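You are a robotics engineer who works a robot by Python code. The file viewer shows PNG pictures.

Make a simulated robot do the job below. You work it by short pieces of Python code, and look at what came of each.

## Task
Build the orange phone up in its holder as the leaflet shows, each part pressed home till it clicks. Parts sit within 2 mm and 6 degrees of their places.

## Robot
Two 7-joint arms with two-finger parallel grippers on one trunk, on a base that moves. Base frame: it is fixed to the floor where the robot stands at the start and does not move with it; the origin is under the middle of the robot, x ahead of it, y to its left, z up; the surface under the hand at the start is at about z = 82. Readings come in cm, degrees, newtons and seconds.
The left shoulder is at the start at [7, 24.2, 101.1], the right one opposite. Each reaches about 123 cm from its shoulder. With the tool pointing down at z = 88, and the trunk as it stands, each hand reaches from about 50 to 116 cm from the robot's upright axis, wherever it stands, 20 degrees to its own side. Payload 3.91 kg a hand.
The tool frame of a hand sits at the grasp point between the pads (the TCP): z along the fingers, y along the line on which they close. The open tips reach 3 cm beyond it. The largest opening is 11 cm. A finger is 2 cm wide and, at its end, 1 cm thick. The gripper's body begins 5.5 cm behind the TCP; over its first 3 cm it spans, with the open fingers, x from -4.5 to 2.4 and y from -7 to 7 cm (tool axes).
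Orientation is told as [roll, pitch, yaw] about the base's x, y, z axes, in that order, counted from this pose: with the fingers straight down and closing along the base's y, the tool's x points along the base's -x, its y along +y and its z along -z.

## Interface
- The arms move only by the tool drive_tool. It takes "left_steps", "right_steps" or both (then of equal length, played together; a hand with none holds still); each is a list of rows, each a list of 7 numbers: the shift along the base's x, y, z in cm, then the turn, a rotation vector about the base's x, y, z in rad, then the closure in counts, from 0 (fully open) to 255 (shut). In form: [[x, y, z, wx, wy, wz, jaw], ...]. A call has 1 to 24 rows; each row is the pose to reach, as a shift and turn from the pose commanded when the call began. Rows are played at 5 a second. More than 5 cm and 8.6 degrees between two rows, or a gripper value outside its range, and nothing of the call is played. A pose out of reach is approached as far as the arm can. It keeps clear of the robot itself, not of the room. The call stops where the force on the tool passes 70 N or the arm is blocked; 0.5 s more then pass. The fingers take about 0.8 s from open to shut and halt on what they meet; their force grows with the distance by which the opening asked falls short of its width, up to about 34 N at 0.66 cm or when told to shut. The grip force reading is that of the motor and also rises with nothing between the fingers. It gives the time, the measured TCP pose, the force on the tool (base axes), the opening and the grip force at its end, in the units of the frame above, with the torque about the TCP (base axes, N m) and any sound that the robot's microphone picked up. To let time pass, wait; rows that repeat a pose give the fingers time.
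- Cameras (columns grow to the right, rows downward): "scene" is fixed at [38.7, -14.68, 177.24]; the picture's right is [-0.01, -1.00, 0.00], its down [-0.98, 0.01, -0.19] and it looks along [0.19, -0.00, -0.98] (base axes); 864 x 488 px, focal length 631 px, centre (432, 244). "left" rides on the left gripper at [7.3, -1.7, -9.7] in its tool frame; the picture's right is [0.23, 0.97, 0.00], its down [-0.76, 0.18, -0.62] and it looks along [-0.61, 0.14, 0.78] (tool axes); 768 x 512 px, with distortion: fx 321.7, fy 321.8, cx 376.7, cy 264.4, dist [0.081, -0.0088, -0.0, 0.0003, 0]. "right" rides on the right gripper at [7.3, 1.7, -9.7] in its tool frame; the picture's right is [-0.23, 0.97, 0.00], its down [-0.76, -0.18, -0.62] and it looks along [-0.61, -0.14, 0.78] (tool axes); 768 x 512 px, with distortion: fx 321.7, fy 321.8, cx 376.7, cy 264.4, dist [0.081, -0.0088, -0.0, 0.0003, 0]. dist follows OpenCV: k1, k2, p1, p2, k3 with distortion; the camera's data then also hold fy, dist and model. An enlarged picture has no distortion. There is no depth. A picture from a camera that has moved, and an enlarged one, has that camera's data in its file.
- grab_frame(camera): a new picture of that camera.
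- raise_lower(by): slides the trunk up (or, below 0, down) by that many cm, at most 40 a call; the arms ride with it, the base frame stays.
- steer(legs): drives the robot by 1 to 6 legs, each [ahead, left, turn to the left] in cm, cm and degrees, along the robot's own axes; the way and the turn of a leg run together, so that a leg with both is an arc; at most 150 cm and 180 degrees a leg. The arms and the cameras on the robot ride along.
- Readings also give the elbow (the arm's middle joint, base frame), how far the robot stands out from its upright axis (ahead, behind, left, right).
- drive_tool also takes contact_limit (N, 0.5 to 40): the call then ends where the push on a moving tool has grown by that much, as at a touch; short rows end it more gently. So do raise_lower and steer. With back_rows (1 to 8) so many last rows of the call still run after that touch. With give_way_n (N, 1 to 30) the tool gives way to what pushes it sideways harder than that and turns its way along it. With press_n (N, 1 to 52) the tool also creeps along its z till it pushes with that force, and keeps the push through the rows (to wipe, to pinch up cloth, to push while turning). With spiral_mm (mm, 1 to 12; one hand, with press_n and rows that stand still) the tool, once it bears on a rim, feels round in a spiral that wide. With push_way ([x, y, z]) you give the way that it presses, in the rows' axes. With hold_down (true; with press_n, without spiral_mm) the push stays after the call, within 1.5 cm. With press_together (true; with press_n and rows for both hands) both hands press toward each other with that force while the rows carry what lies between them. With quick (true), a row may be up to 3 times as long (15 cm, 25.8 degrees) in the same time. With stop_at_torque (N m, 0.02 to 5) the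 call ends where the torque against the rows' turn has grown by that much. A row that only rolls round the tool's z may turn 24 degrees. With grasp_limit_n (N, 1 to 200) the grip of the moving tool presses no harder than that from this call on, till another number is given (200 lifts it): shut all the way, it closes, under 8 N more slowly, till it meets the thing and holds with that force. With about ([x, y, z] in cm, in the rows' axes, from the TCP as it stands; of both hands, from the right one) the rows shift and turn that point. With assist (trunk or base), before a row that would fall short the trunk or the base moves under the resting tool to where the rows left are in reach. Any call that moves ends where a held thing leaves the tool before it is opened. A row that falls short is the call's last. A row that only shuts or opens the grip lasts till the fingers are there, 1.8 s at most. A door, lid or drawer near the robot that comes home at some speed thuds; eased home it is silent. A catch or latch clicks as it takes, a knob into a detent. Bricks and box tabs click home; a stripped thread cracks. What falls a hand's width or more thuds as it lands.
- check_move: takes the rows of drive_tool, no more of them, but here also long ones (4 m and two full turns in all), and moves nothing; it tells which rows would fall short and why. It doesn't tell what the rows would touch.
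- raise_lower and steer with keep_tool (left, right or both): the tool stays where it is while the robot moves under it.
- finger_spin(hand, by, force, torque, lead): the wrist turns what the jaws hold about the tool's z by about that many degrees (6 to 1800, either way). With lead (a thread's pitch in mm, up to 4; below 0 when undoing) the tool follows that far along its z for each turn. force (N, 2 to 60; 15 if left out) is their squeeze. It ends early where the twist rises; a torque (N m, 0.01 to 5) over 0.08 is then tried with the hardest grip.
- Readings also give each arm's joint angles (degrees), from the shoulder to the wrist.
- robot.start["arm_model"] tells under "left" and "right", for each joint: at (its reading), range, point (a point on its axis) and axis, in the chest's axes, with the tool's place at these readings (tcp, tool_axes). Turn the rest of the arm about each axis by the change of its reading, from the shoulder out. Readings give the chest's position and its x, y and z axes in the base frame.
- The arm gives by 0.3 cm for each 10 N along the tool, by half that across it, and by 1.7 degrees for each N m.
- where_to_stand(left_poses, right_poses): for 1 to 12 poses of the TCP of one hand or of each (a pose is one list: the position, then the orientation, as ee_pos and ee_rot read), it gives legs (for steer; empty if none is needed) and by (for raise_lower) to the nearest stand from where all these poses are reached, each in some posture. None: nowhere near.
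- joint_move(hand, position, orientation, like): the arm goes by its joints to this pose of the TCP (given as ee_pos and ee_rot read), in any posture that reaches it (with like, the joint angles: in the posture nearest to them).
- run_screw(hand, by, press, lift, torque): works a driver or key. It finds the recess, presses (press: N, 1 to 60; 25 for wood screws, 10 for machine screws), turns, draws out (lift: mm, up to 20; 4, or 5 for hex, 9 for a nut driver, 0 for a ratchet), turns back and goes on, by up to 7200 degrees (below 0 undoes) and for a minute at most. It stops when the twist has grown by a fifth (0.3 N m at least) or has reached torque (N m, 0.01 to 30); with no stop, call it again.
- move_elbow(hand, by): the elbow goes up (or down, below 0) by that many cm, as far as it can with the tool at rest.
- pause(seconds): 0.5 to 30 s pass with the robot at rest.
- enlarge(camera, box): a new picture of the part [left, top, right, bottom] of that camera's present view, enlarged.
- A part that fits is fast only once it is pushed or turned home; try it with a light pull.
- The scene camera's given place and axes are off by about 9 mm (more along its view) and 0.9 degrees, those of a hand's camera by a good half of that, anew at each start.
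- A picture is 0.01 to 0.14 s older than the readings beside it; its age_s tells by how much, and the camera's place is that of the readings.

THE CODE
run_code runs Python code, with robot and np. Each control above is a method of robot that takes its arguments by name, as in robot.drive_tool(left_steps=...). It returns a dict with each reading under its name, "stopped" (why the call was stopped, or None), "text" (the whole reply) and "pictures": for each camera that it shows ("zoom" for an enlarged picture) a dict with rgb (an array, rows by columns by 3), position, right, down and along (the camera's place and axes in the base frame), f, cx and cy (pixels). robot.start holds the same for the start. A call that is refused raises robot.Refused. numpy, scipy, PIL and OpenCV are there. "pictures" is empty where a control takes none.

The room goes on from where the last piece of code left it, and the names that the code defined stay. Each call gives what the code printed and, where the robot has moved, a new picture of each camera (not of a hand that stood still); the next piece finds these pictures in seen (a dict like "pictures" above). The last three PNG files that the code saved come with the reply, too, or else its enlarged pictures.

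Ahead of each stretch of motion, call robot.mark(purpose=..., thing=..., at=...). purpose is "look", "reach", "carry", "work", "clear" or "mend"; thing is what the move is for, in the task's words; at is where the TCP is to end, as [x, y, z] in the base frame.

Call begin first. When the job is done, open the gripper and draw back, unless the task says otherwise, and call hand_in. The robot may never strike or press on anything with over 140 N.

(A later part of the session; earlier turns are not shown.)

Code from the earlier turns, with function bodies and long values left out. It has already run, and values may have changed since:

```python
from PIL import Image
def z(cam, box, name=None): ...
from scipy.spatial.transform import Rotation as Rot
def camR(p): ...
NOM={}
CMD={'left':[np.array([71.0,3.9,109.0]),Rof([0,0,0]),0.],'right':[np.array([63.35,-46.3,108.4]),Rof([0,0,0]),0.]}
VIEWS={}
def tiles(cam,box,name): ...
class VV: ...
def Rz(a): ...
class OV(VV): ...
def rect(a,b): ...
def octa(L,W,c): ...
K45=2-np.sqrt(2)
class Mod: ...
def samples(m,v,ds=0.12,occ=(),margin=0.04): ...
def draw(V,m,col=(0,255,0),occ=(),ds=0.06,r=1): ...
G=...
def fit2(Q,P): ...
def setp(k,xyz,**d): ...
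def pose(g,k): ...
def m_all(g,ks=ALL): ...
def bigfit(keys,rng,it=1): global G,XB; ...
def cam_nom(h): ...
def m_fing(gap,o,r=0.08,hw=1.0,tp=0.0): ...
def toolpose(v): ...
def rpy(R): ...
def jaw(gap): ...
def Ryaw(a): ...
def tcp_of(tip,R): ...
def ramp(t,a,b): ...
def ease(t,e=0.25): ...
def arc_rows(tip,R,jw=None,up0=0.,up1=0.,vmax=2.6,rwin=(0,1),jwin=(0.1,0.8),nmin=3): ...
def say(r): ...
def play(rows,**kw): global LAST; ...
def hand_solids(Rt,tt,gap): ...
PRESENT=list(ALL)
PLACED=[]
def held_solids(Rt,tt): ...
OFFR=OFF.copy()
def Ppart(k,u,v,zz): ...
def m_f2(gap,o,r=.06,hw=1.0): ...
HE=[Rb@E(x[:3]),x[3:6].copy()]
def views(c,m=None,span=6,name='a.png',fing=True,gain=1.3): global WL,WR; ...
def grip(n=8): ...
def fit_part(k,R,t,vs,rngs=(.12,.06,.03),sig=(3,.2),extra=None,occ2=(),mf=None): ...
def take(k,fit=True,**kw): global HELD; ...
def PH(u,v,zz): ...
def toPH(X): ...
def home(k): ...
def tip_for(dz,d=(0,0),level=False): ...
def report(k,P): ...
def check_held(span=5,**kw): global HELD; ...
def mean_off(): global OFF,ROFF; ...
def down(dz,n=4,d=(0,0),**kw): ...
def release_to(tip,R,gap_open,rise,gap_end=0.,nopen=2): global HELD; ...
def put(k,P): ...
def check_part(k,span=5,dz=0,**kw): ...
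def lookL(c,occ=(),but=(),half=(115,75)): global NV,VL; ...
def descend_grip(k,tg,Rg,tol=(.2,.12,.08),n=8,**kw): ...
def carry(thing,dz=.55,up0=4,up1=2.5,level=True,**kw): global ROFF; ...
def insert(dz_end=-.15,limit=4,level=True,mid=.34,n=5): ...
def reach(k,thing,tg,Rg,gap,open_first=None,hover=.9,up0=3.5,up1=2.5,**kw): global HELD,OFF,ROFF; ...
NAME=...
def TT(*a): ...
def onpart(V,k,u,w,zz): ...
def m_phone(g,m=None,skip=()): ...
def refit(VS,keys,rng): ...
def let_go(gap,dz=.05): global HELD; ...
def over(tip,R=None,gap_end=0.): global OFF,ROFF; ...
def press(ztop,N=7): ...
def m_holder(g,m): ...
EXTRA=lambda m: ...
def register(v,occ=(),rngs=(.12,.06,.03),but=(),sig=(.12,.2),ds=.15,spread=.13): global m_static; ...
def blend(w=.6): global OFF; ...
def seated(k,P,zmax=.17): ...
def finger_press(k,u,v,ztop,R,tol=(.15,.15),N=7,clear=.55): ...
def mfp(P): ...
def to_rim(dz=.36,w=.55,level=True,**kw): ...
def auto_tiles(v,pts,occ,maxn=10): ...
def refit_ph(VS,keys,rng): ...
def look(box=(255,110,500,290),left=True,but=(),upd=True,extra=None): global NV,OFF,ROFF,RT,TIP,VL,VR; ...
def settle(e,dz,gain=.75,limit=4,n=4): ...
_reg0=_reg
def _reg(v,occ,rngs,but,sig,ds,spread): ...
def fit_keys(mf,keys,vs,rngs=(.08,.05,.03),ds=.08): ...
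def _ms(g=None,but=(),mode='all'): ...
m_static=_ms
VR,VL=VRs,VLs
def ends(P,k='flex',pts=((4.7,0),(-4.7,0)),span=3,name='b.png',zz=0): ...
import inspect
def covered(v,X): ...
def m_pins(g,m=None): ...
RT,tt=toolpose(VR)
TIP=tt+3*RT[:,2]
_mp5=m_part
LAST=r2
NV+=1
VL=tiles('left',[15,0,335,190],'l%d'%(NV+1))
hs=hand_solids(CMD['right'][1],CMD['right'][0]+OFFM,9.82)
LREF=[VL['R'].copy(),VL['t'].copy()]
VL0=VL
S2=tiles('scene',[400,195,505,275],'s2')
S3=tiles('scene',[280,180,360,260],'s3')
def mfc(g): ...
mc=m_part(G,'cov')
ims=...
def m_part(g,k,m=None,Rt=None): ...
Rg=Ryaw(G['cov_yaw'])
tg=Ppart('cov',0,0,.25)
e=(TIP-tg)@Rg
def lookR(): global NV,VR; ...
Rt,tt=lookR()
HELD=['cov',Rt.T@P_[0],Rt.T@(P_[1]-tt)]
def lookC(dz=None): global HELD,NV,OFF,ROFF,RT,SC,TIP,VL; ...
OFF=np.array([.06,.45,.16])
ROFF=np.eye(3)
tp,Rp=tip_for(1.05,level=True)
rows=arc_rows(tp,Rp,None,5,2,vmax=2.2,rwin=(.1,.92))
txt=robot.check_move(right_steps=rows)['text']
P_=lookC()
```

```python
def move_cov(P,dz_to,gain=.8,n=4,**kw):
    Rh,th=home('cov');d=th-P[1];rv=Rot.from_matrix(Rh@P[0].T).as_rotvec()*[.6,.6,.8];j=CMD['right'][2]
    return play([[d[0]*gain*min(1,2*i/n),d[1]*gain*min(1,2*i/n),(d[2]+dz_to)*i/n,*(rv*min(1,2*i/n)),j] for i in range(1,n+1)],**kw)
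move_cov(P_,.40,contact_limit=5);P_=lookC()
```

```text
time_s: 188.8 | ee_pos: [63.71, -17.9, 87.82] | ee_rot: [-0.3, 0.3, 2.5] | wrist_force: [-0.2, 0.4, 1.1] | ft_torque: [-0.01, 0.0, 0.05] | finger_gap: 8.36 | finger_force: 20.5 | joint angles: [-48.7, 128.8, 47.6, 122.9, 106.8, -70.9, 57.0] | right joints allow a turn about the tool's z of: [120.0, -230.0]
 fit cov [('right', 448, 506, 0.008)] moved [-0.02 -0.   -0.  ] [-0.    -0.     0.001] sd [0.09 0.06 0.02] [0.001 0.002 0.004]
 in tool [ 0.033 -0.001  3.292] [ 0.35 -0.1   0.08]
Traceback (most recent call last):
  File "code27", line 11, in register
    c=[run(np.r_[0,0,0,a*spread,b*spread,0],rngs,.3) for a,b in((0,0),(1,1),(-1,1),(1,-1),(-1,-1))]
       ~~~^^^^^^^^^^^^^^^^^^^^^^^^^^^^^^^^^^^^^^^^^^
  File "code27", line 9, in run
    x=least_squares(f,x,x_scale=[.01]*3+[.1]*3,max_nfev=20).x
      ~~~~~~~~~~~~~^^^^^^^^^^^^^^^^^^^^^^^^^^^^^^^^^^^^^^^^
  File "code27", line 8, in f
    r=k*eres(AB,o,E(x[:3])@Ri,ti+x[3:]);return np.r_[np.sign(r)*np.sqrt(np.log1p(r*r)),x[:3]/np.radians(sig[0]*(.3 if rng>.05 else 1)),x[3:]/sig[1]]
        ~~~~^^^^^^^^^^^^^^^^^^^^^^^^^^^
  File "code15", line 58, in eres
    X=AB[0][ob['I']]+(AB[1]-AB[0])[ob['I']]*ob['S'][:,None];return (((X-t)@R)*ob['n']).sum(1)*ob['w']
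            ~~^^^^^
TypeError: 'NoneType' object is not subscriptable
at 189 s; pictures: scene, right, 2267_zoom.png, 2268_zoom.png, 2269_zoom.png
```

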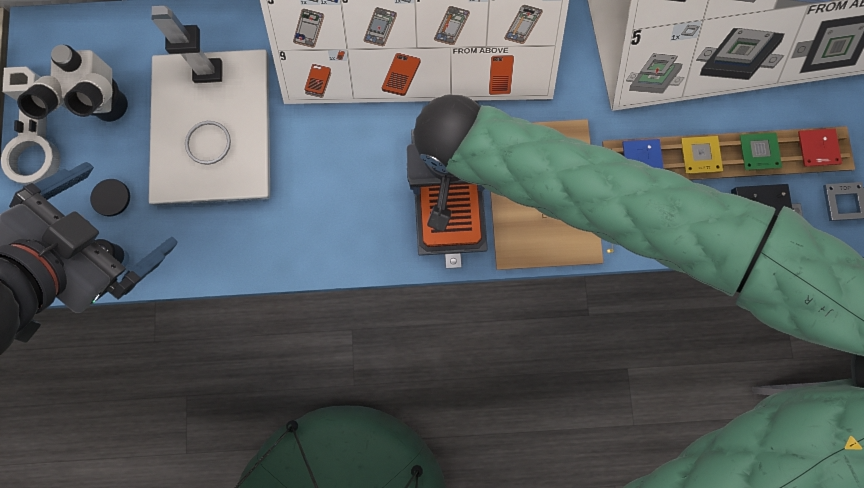

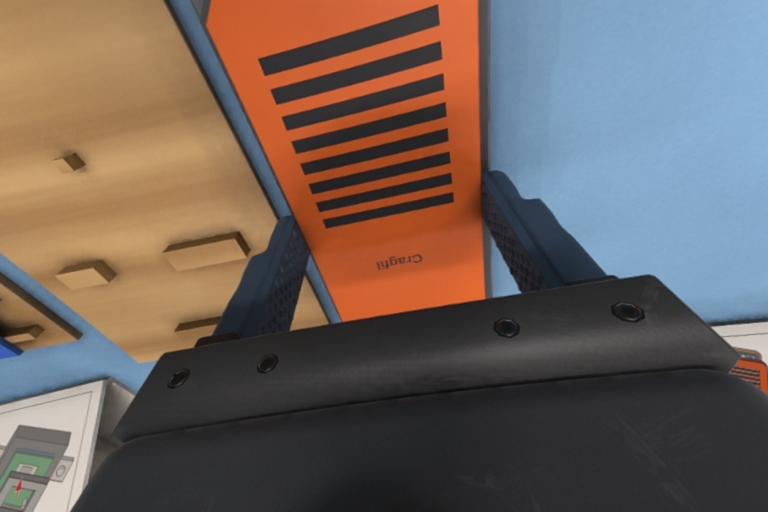

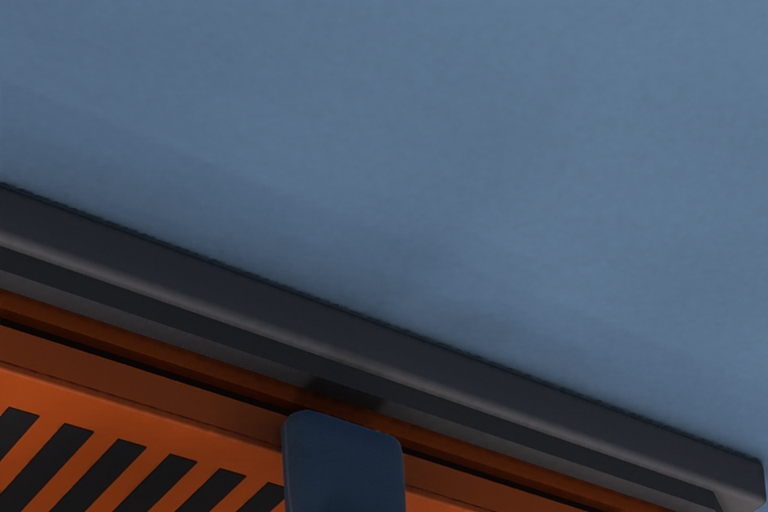

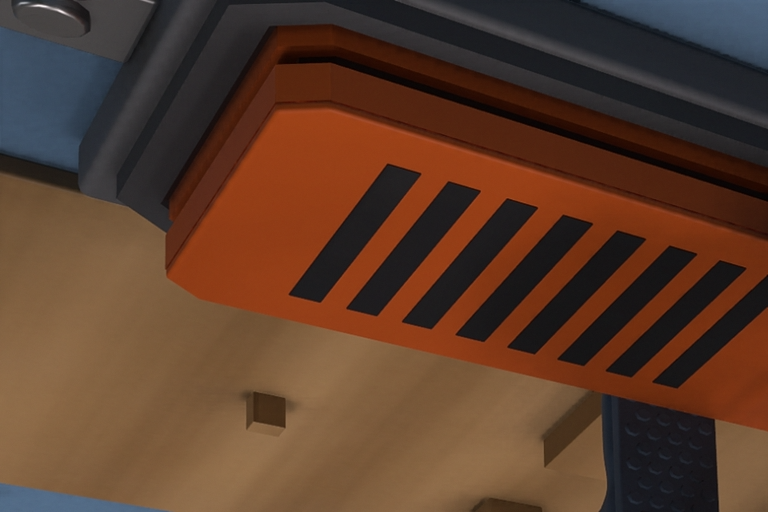

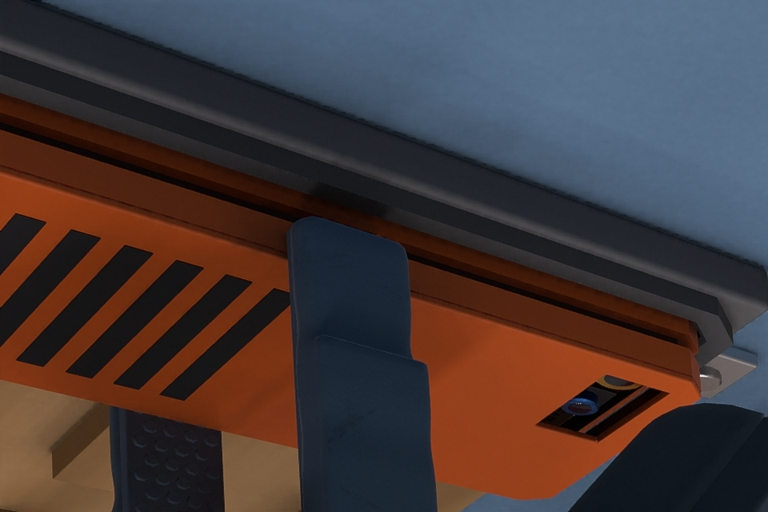

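```python
G.update(H_u=0.,H_v=0.,H_yaw=0.,H_d=G['hd'],H_c=G['hc'],H_z=G['hz'],H_z0=G['hz0'],H_di=.12)
def m_hold2(g,m=None):
    m=(m or Mod()).at(Rz(g['pyaw']+g['H_yaw']),PH(g['H_u'],g['H_v'],0));P=octa(g['L']+g['H_d'],g['W']+g['H_d'],g['H_c']);m.ring(P,g['H_z'],1);m.ring(P,g['H_z0'],1)
    m.seg(np.c_[P,np.full(8,g['H_z0'])],np.c_[P,np.full(8,g['H_z'])]);m.solid(P,82,g['H_z']-.005)
    m.ring(octa(g['L']+g['H_di'],g['W']+g['H_di'],g['c']+K45*g['H_di']),g['H_z'],1);m.solid(octa(g['L'],g['W'],g['c']),83,g['zo']);return m
fit_keys(m_hold2,['H_u','H_v','H_yaw','H_d','H_c','H_z','H_z0','H_di'],[VL0,S2,VIEWS['r161'],VIEWS['r170']],rngs=(.06,.04,.03))
def reg_hold(v,occ):
    global m_static
    m_static=lambda but=():m_hold2(G)
    try: _reg0(v,occ,(.08,.05,.03),(),(.06,.02),.1,.02)
    finally: m_static=_ms
src=inspect.getsource(lookC).replace("register(VL,hs+big.sol+ex.sol,(.08,.05,.03),('cov',),(.06,.03),spread=.03)","reg_hold(VL,hs+m_part(G,'cov',Rt=P).sol)").replace("m=m_static(but=('cov',));m_part","m=m_hold2(G);m.at(Rz(G['pyaw']),PH(0,0,0)).ring(octa(G['L'],G['W'],G['c']),G['zo']);m_part").replace("rect(9,4.5)+[5.5,1.3],-14,-8.5","rect(8,3.6)+[5,1.7],-12,-9")
exec(src)
T=dict(VL0);T['R']=VL0['R'].copy();T['t']=VL0['t'].copy();reg_hold(T,hs)
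P_=lookC()
def corners(P,name='b.png'):
    Image.fromarray(np.hstack([VV(VL,PH(u,w,G['zo']+.3),2.6,500,520,gain=1.6).im for u,w in((8.4,3.9),(-8.4,3.9),(-8.7,-3.6))])).save(name)
corners(P_)
```

```text
[(302, 0.013), (216, 0.028), (55, 0.071), (53, 0.049)] {'H_u': 0.039, 'H_v': 0.027, 'H_yaw': 0.05, 'H_d': 0.744, 'H_c': 1.043, 'H_z': 83.781, 'H_z0': 83.281, 'H_di': 0.158}
 reg left [172, 172, 172, 172, 172] 255 inl 0.98 med mm 0.011 [ 0. -0. -0.] [0. 0. 0.]
 fit cov [('right', 448, 506, 0.009)] moved [-0. -0.  0.] [-0. -0.  0.] sd [0.09 0.06 0.02] [0.001 0.002 0.004]
 in tool [ 0.033 -0.001  3.292] [ 0.35 -0.1   0.08]
 reg left [218, 218, 218, 218, 218] 339 inl 0.99 med mm 0.016 [-0.03 -0.01 -0.03] [ 0.01 -0.02 -0.01]
 fit cov [('left', 675, 705, 0.036), ('scene', 252, 303, 0.046)] moved [-0.12 -0.21  0.07] [-0.015 -0.026  0.068] sd [0.05 0.02 0.04] [0.002 0.005 0.004]
 cov vs home: duvz [-0.05   0.066  0.425] rot [-0.19 -0.01 -0.21]
 OFF [-0.032  0.586  0.298] [-0.65  0.02 -0.37] vs read [-0.025 -0.02   0.068]
at 189 s; pictures: a.png, b.png
```

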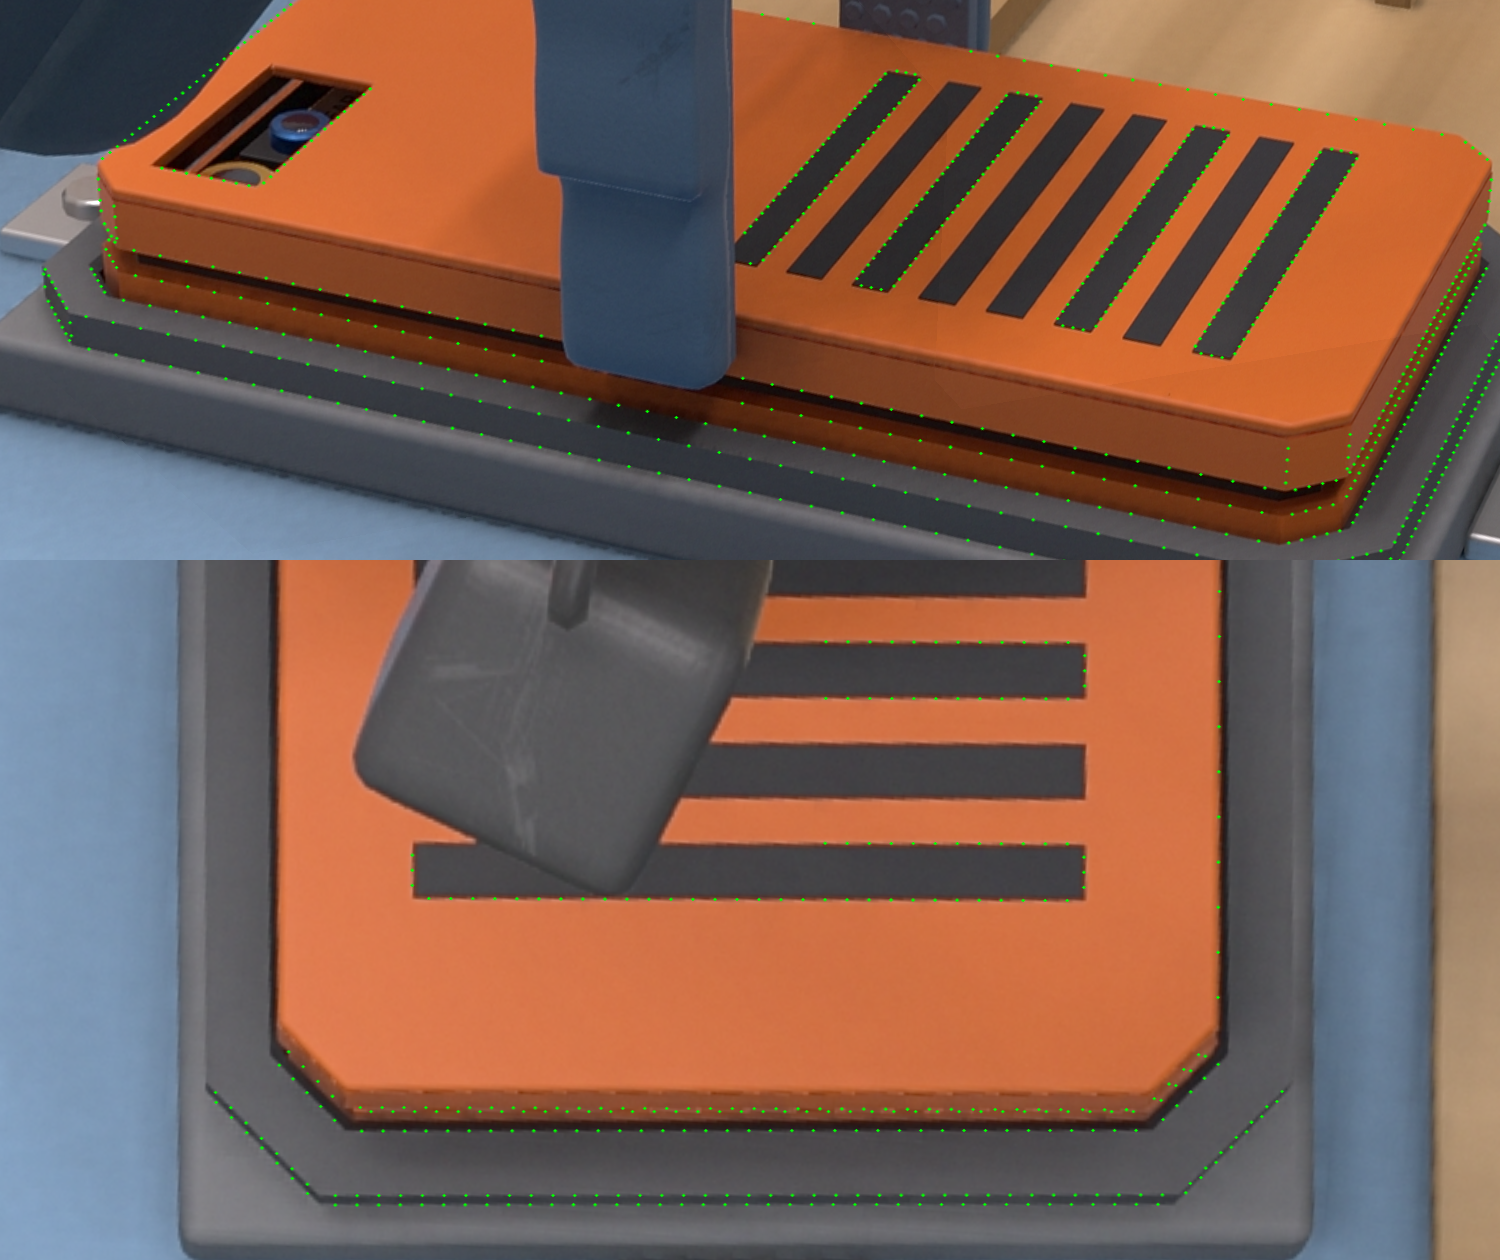

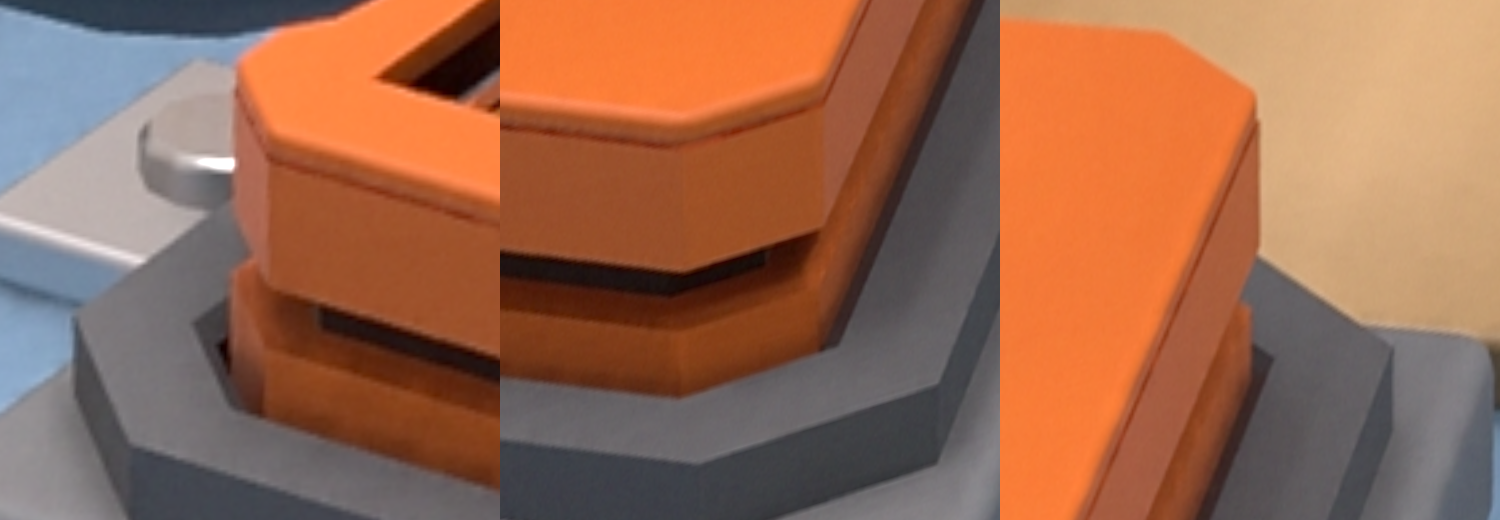

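```python
move_cov(P_,.07,gain=1.0,contact_limit=5);P_=lookC();corners(P_)
```

```text
time_s: 189.8 | ee_pos: [63.83, -17.99, 87.33] | ee_rot: [0.3, -0.1, 2.9] | wrist_force: [0.1, 0.9, 2.0] | ft_torque: [0.04, 0.05, -0.06] | finger_gap: 8.36 | finger_force: 20.1 | joint angles: [-48.9, 128.4, 47.5, 122.9, 106.3, -70.1, 56.6] | right joints allow a turn about the tool's z of: [120.0, -230.0]
 fit cov [('right', 448, 506, 0.009)] moved [-0.    0.02 -0.  ] [-0.     0.001  0.   ] sd [0.09 0.06 0.02] [0.001 0.002 0.004]
 in tool [ 0.033 -0.     3.291] [ 0.35 -0.08  0.08]
 reg left [222, 222, 222, 222, 222] 332 inl 0.99 med mm 0.014 [-0.04 -0.02 -0.04] [ 0.01 -0.01 -0.  ]
 fit cov [('left', 676, 697, 0.034), ('scene', 238, 291, 0.053)] moved [-0.14 -0.24  0.07] [0.049 0.016 0.017] sd [0.05 0.02 0.04] [0.003 0.005 0.004]
 cov vs home: duvz [ 0.066 -0.026  0.099] rot [ 0.37 -0.42  0.16]
 OFF [0.012 0.53  0.327] [-0.18 -0.4  -0.16] vs read [0.038 0.022 0.017]
at 190 s; pictures: scene, right, a.png, b.png
```

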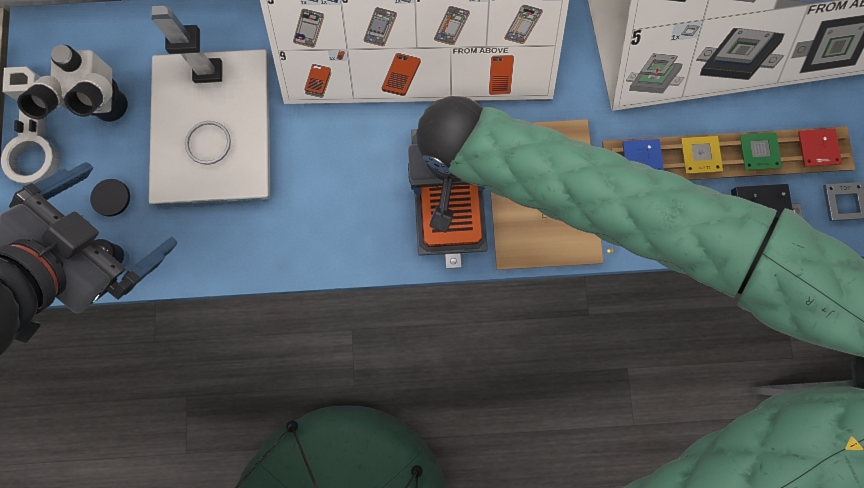

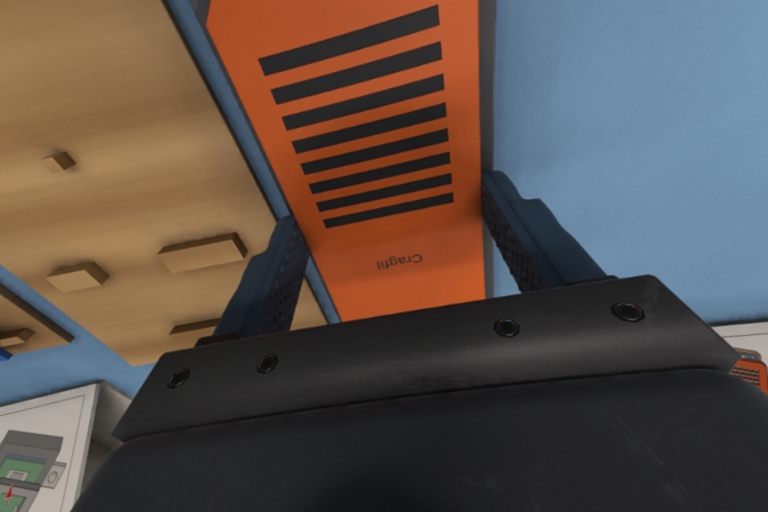

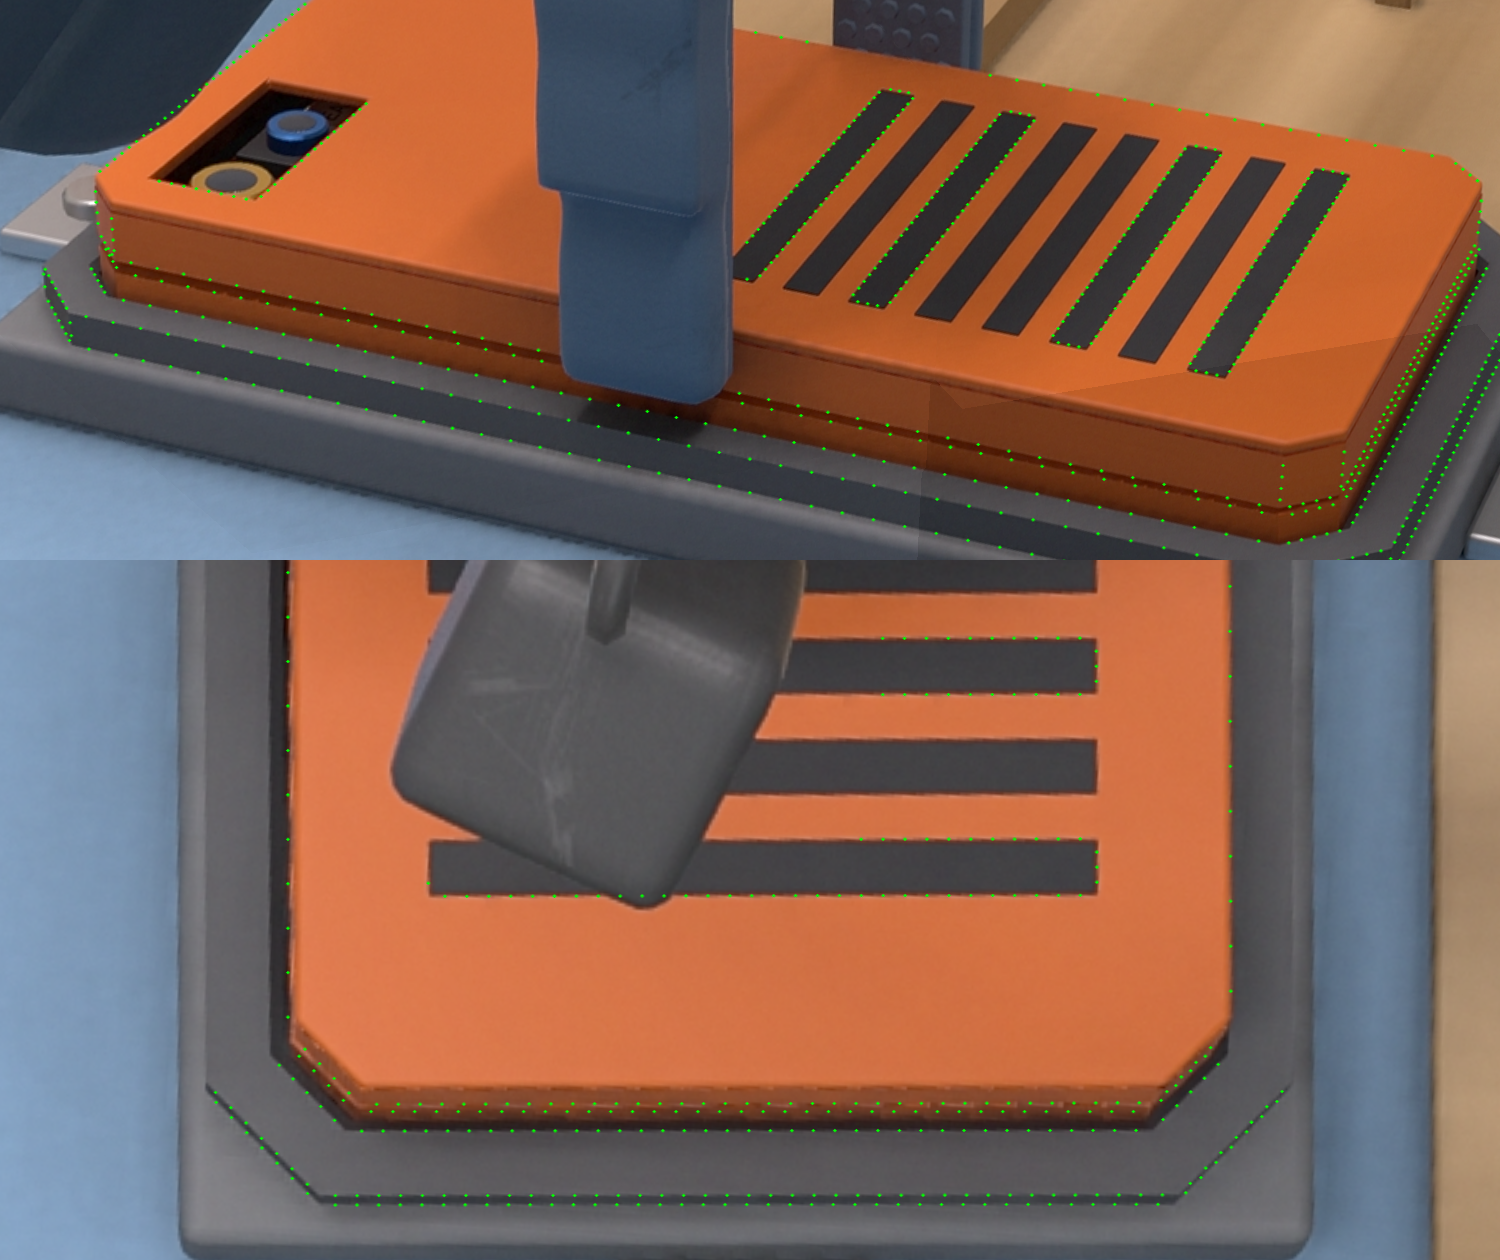

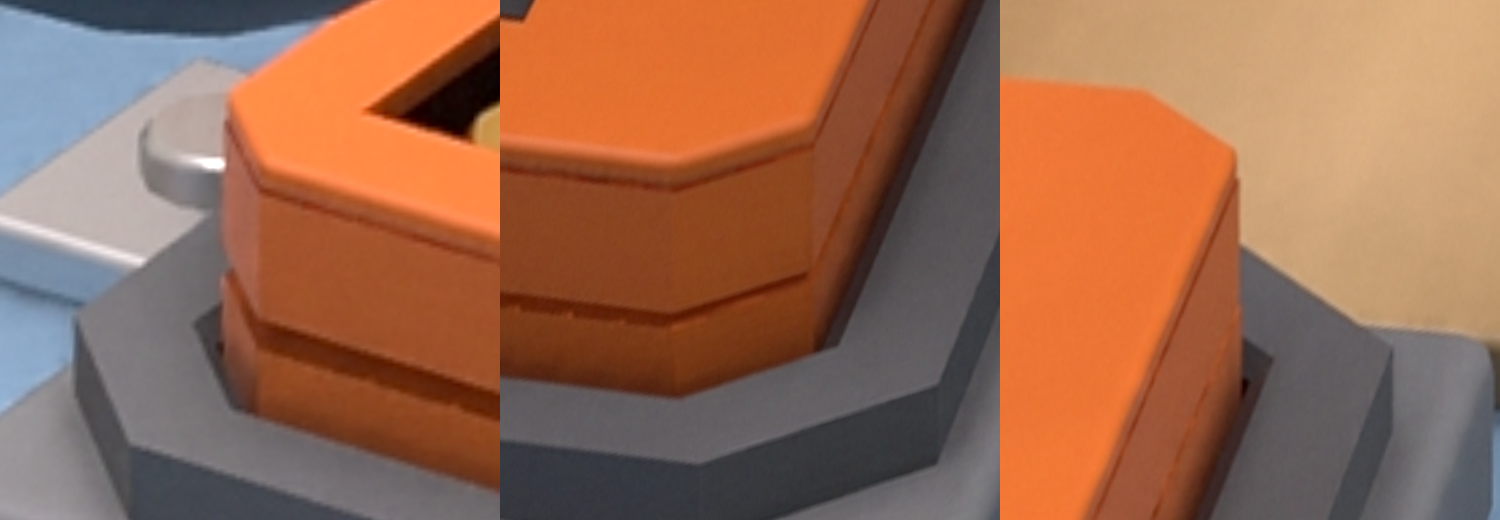

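```python
robot.mark(purpose='work',thing=NAME['cov'],at=(np.array(LAST['right_ee_pos'])-[0,0,.1]).round(1).tolist())
down(.45,6,d=(-.02,.01),contact_limit=20);P_=lookC();corners(P_)
```

```text
time_s: 191.3 | ee_pos: [63.7, -17.99, 87.27] | ee_rot: [-0.3, 0.1, 2.8] | wrist_force: [-0.9, 0.4, 10.1] | ft_torque: [-0.2, 0.13, -0.14] | finger_gap: 8.36 | finger_force: 20.2 | joint angles: [-49.0, 128.7, 47.3, 122.8, 106.2, -70.3, 56.8] | right joints allow a turn about the tool's z of: [120.0, -230.0] | heard: snap
 fit cov [('right', 448, 506, 0.009)] moved [-0.03  0.15 -0.01] [-0.     0.001  0.002] sd [0.09 0.06 0.02] [0.001 0.002 0.004]
 in tool [0.035 0.001 3.29 ] [0.33 0.07 0.08]
 reg left [198, 198, 198, 198, 198] 294 inl 0.99 med mm 0.013 [-0.01 -0.01 -0.03] [ 0. -0. -0.]
 fit cov [('left', 636, 696, 0.03), ('scene', 233, 297, 0.061)] moved [-0.18 -0.22 -0.02] [ 0.085 -0.063  0.049] sd [0.06 0.03 0.05] [0.003 0.006 0.004]
 cov vs home: duvz [ 0.059 -0.017  0.003] rot [-0.16 -0.14  0.  ]
 OFF [0.033 0.558 0.679] [-0.7  -0.3  -0.32] vs read [ 0.074 -0.054  0.049]
at 191 s; pictures: scene, a.png, b.png
```

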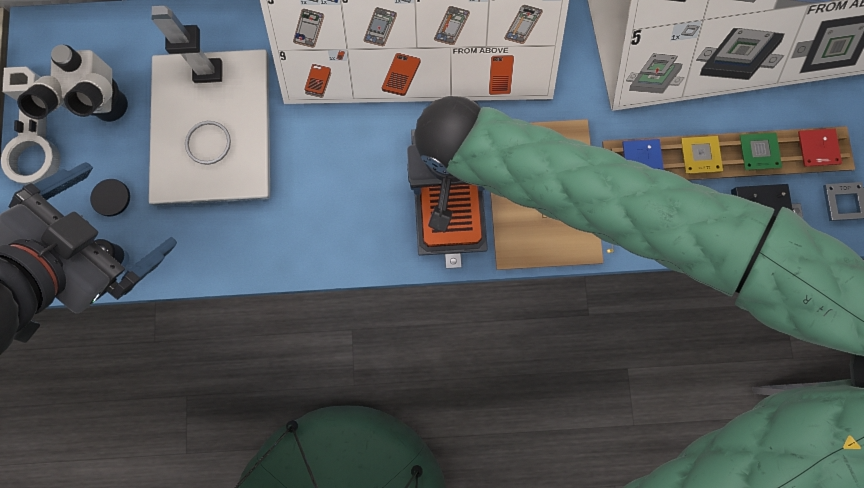

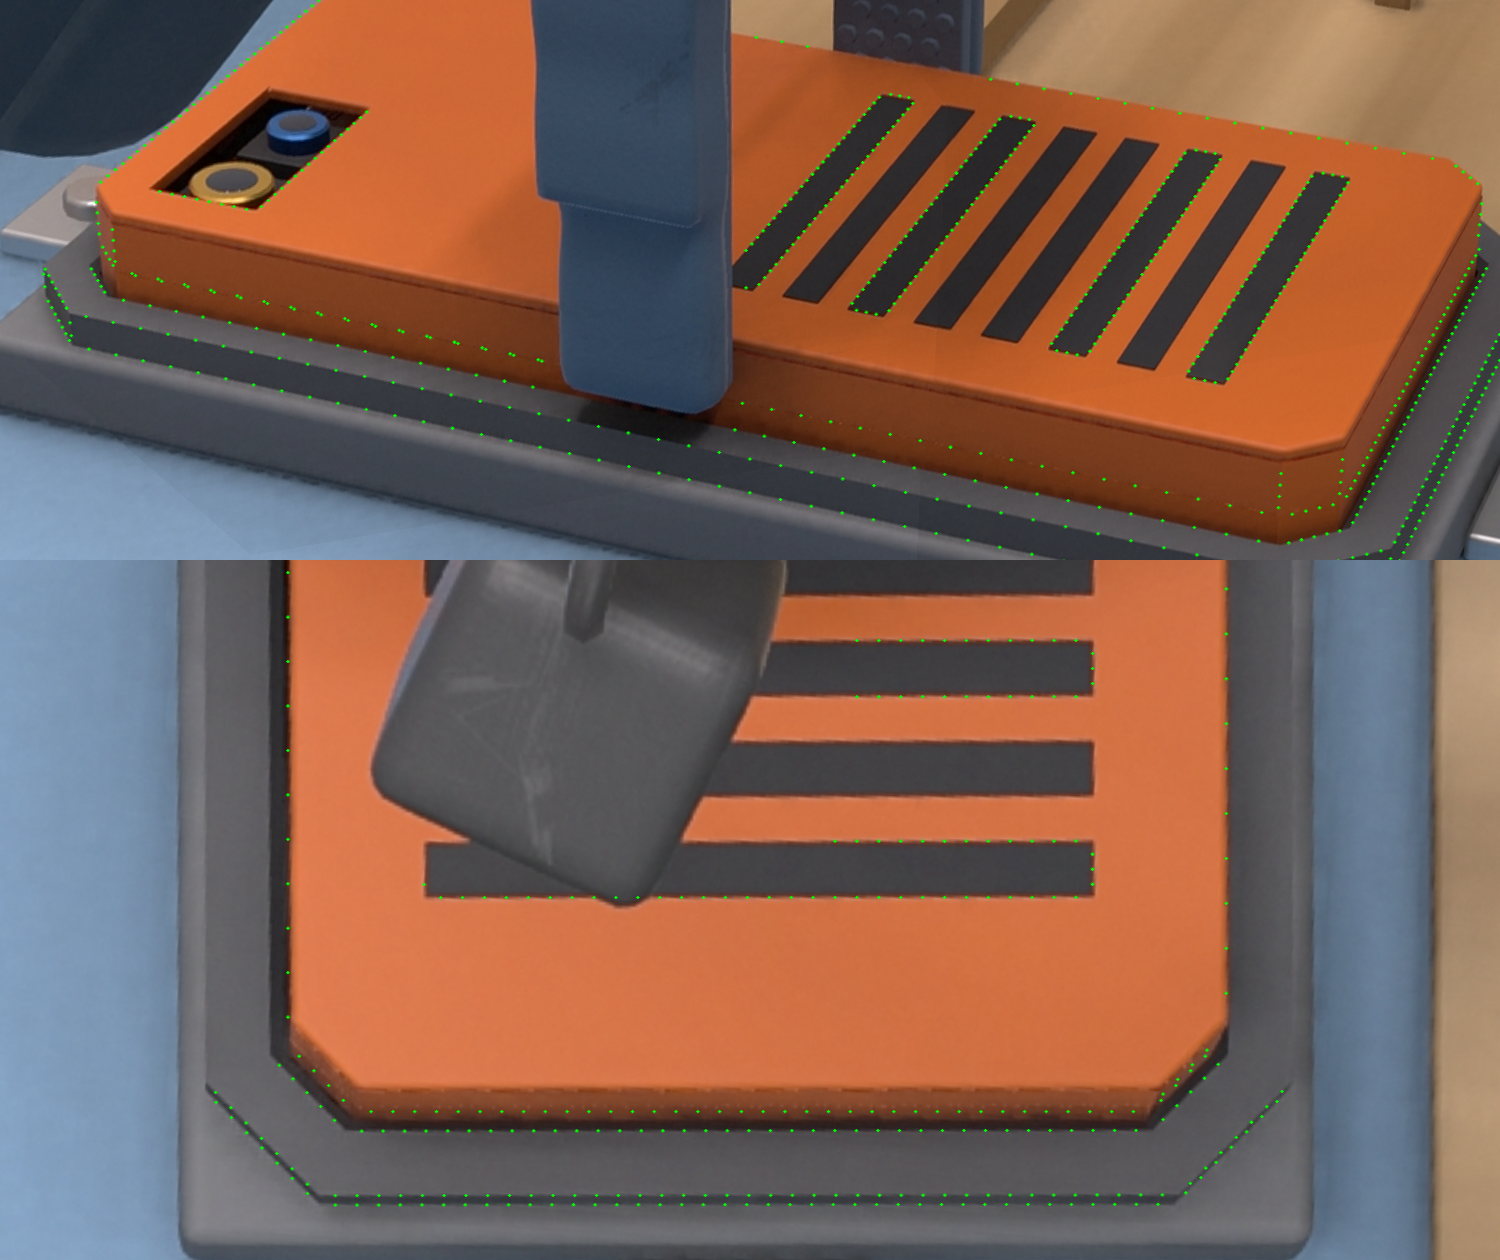

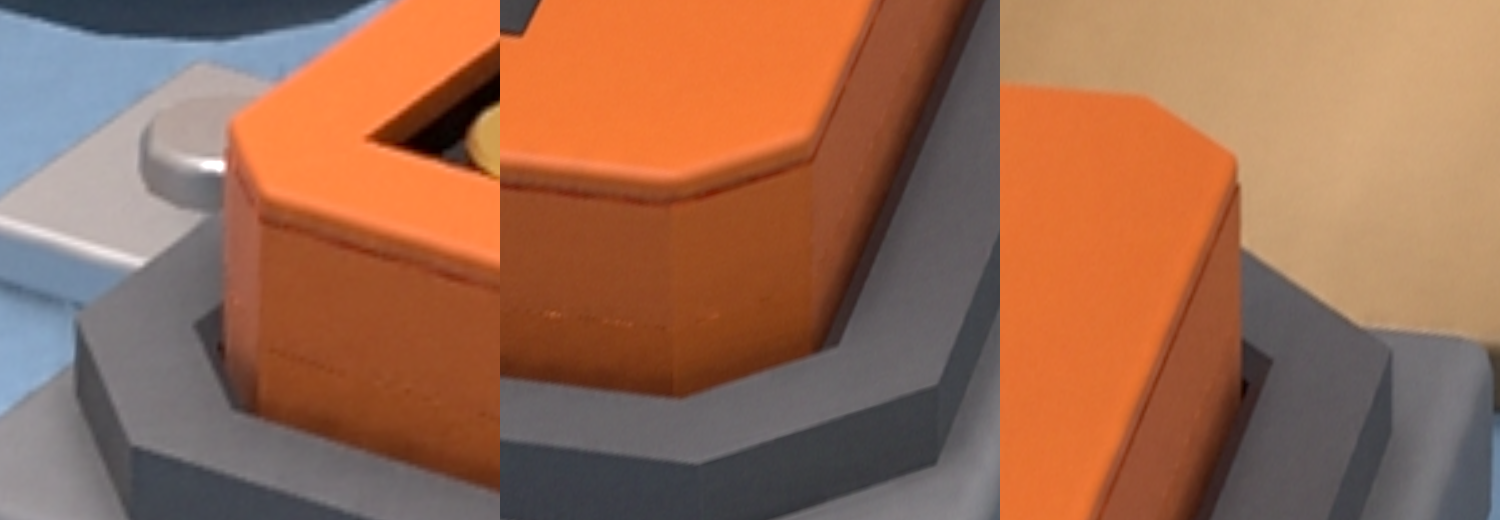

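```python
p0=CMD['right'][0].copy();end=np.array([60.,-31.,102.])
robot.mark(purpose='clear',thing=NAME['cov'],at=end.tolist())
HELD=None;put('cov',P_);PRESENT.append('cov');PLACED.append('cov')
play([[0,0,.15,0,0,0,jaw(9.8)],[0,0,.28,0,0,0,jaw(9.8)]])
assert LAST['right_finger_gap']>9.2
OFF=np.zeros(3);ROFF=np.eye(3);R_=CMD['right'][1]
rows=arc_rows(end+3*R_[:,2],R_,0.,7,0,vmax=3.2,jwin=(.1,.5))
txt=robot.check_move(right_steps=rows)['text'];print(len(rows),txt);assert txt.startswith('every')
play(rows)
z('scene',[330,110,570,272],'a.png')
NV+=1;VL=tiles('left',[20,70,240,190],'l%d'%(NV+1));VL['R']=LREF[0].copy();VL['t']=LREF[1].copy();reg_hold(VL,m_part(G,'cov').sol)
SC=tiles('scene',[385,115,520,262],'s%d'%(NV+1));SC['R']=S2['R'].copy();SC['t']=S2['t'].copy();lookR()
P_=fit_part('cov',*pose(G,'cov'),[VL,SC],rngs=(.15,.08,.04),sig=(.6,.3));report('cov',P_)
VV(VL,PH(0,0,G['zf']+.6),22,1500,700).save('b.png')
Image.fromarray(np.vstack([VIEWS['s0']['full']['rgb'],SC['full']['rgb']])).save('c.png')
```

```text
time_s: 192.1 | ee_pos: [63.75, -17.88, 87.01] | ee_rot: [0.2, 0.1, 2.8] | wrist_force: [-0.3, 0.2, 0.1] | ft_torque: [0.02, 0.02, 0.0] | finger_gap: 9.87 | finger_force: 0.1 | joint angles: [-49.0, 128.5, 47.3, 122.9, 106.3, -70.0, 56.6] | right joints allow a turn about the tool's z of: [120.0, -230.0]
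11 every row is in reach
time_s: 194.9 | ee_pos: [60.03, -30.91, 102.16] | ee_rot: [0.0, -0.1, 2.8] | wrist_force: [-0.6, -0.6, -0.7] | ft_torque: [0.0, 0.01, 0.01] | finger_gap: 10.82 | finger_force: 0.1 | joint angles: [-33.1, 113.8, 48.2, 120.7, 113.1, -90.1, 43.8] | right joints allow a turn about the tool's z of: [150.0, -220.0]
 reg left [211, 211, 211, 211, 211] 338 inl 0.89 med mm 0.023 [-0.05 -0.   -0.04] [ 0.02 -0.04 -0.02]
 fit cov [('left', 669, 729, 0.053), ('scene', 590, 600, 0.062)] moved [-0.14  0.    0.03] [-0.006  0.011  0.03 ] sd [0.05 0.02 0.03] [0.002 0.003 0.003]
 cov vs home: duvz [ 0.053 -0.008  0.032] rot [-0.3  -0.13  0.04]
at 195 s; pictures: scene, right, a.png, b.png, c.png
```

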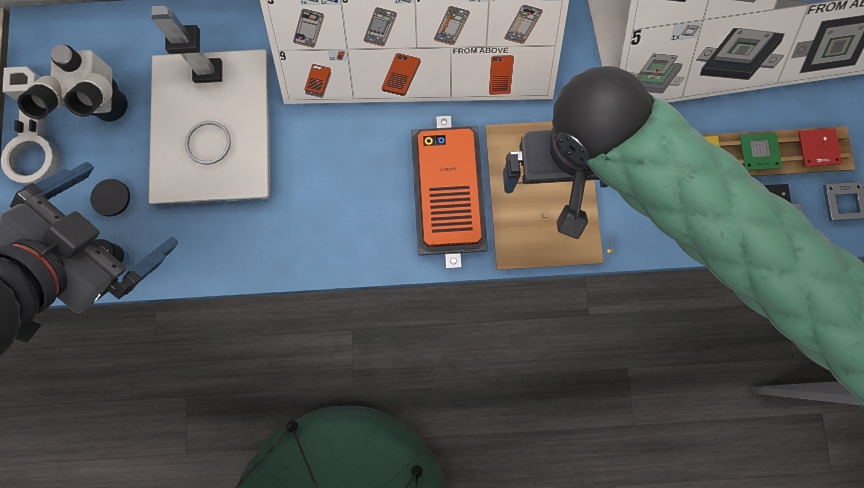

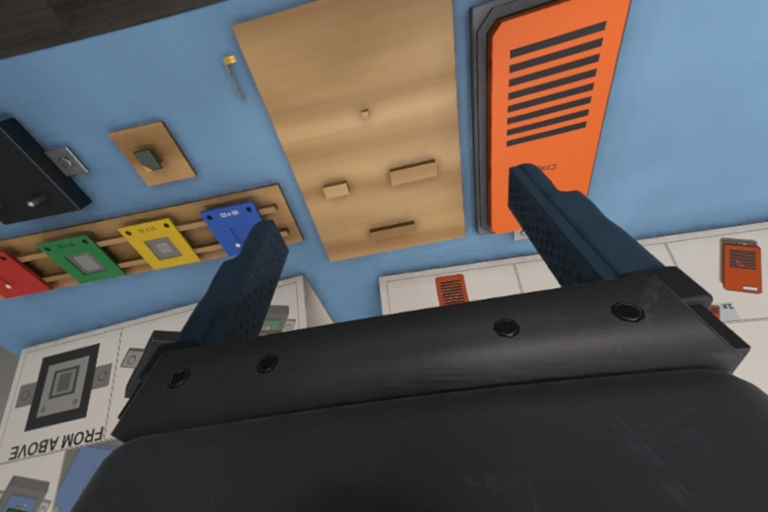

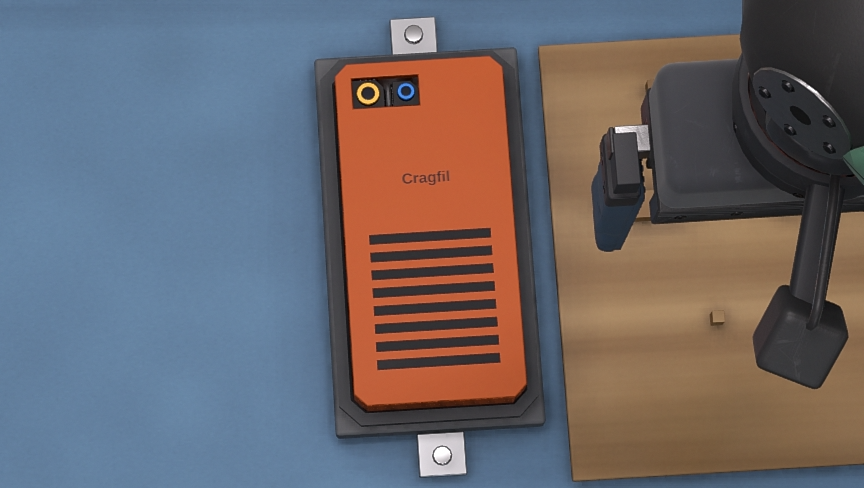

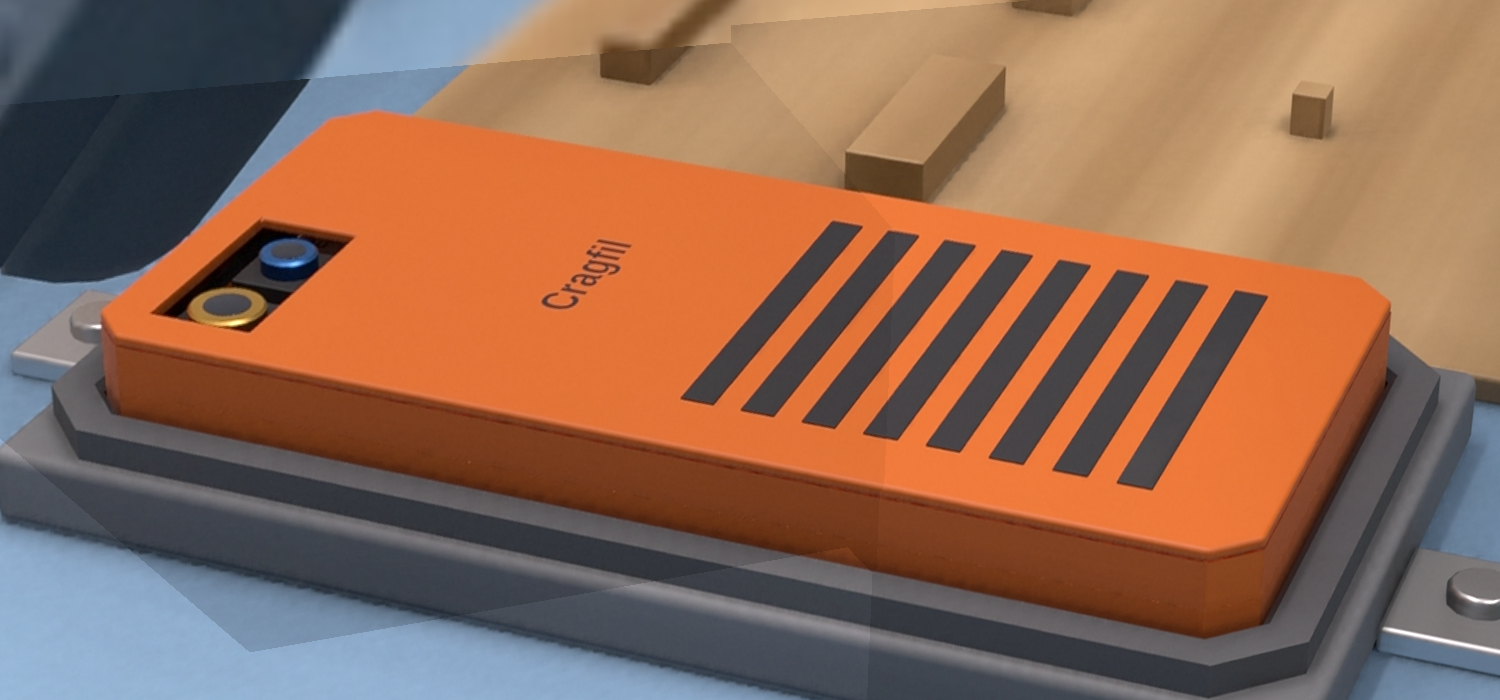

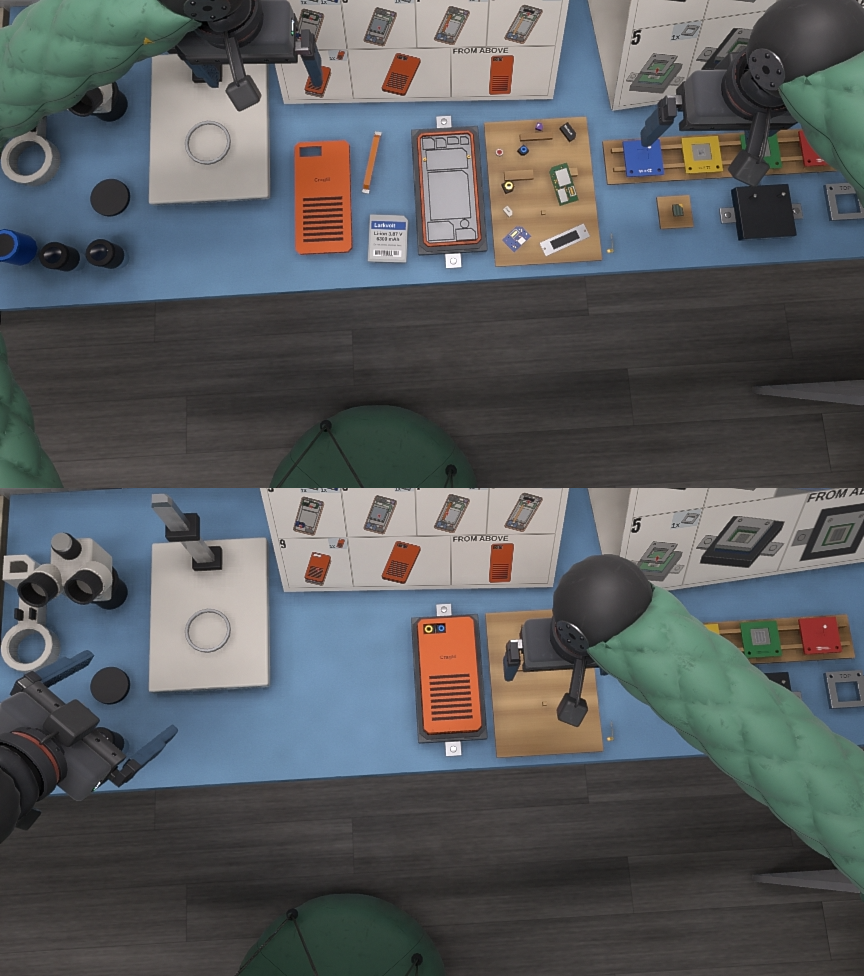

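```python
z('right',[430,0,610,120],'a.png');z('right',[420,125,600,245],'b.png')
```

```text
at 195 s; pictures: a.png, b.png
```

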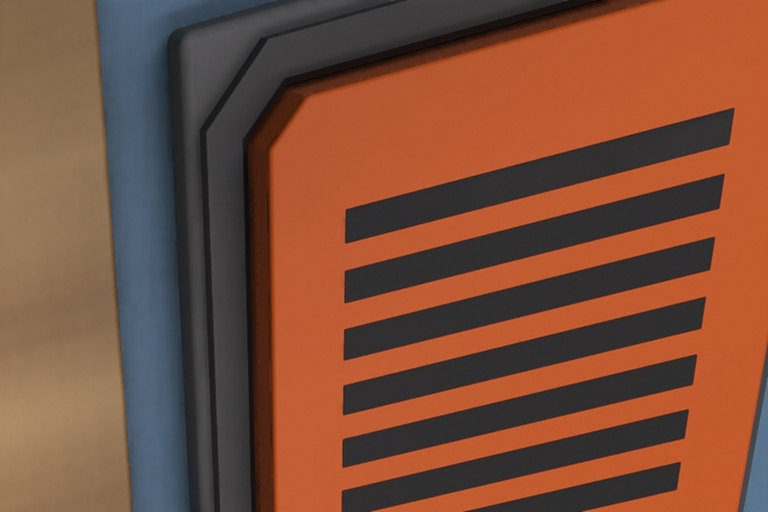

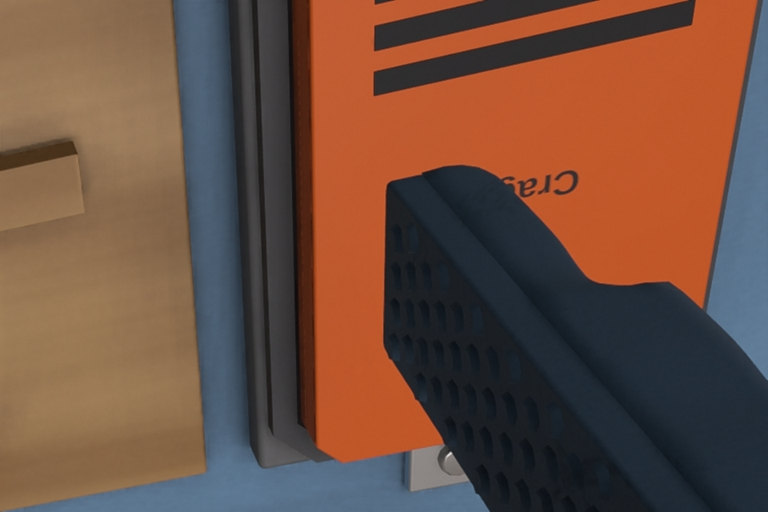

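Request:
hand_in()

```text
Handed in.
```

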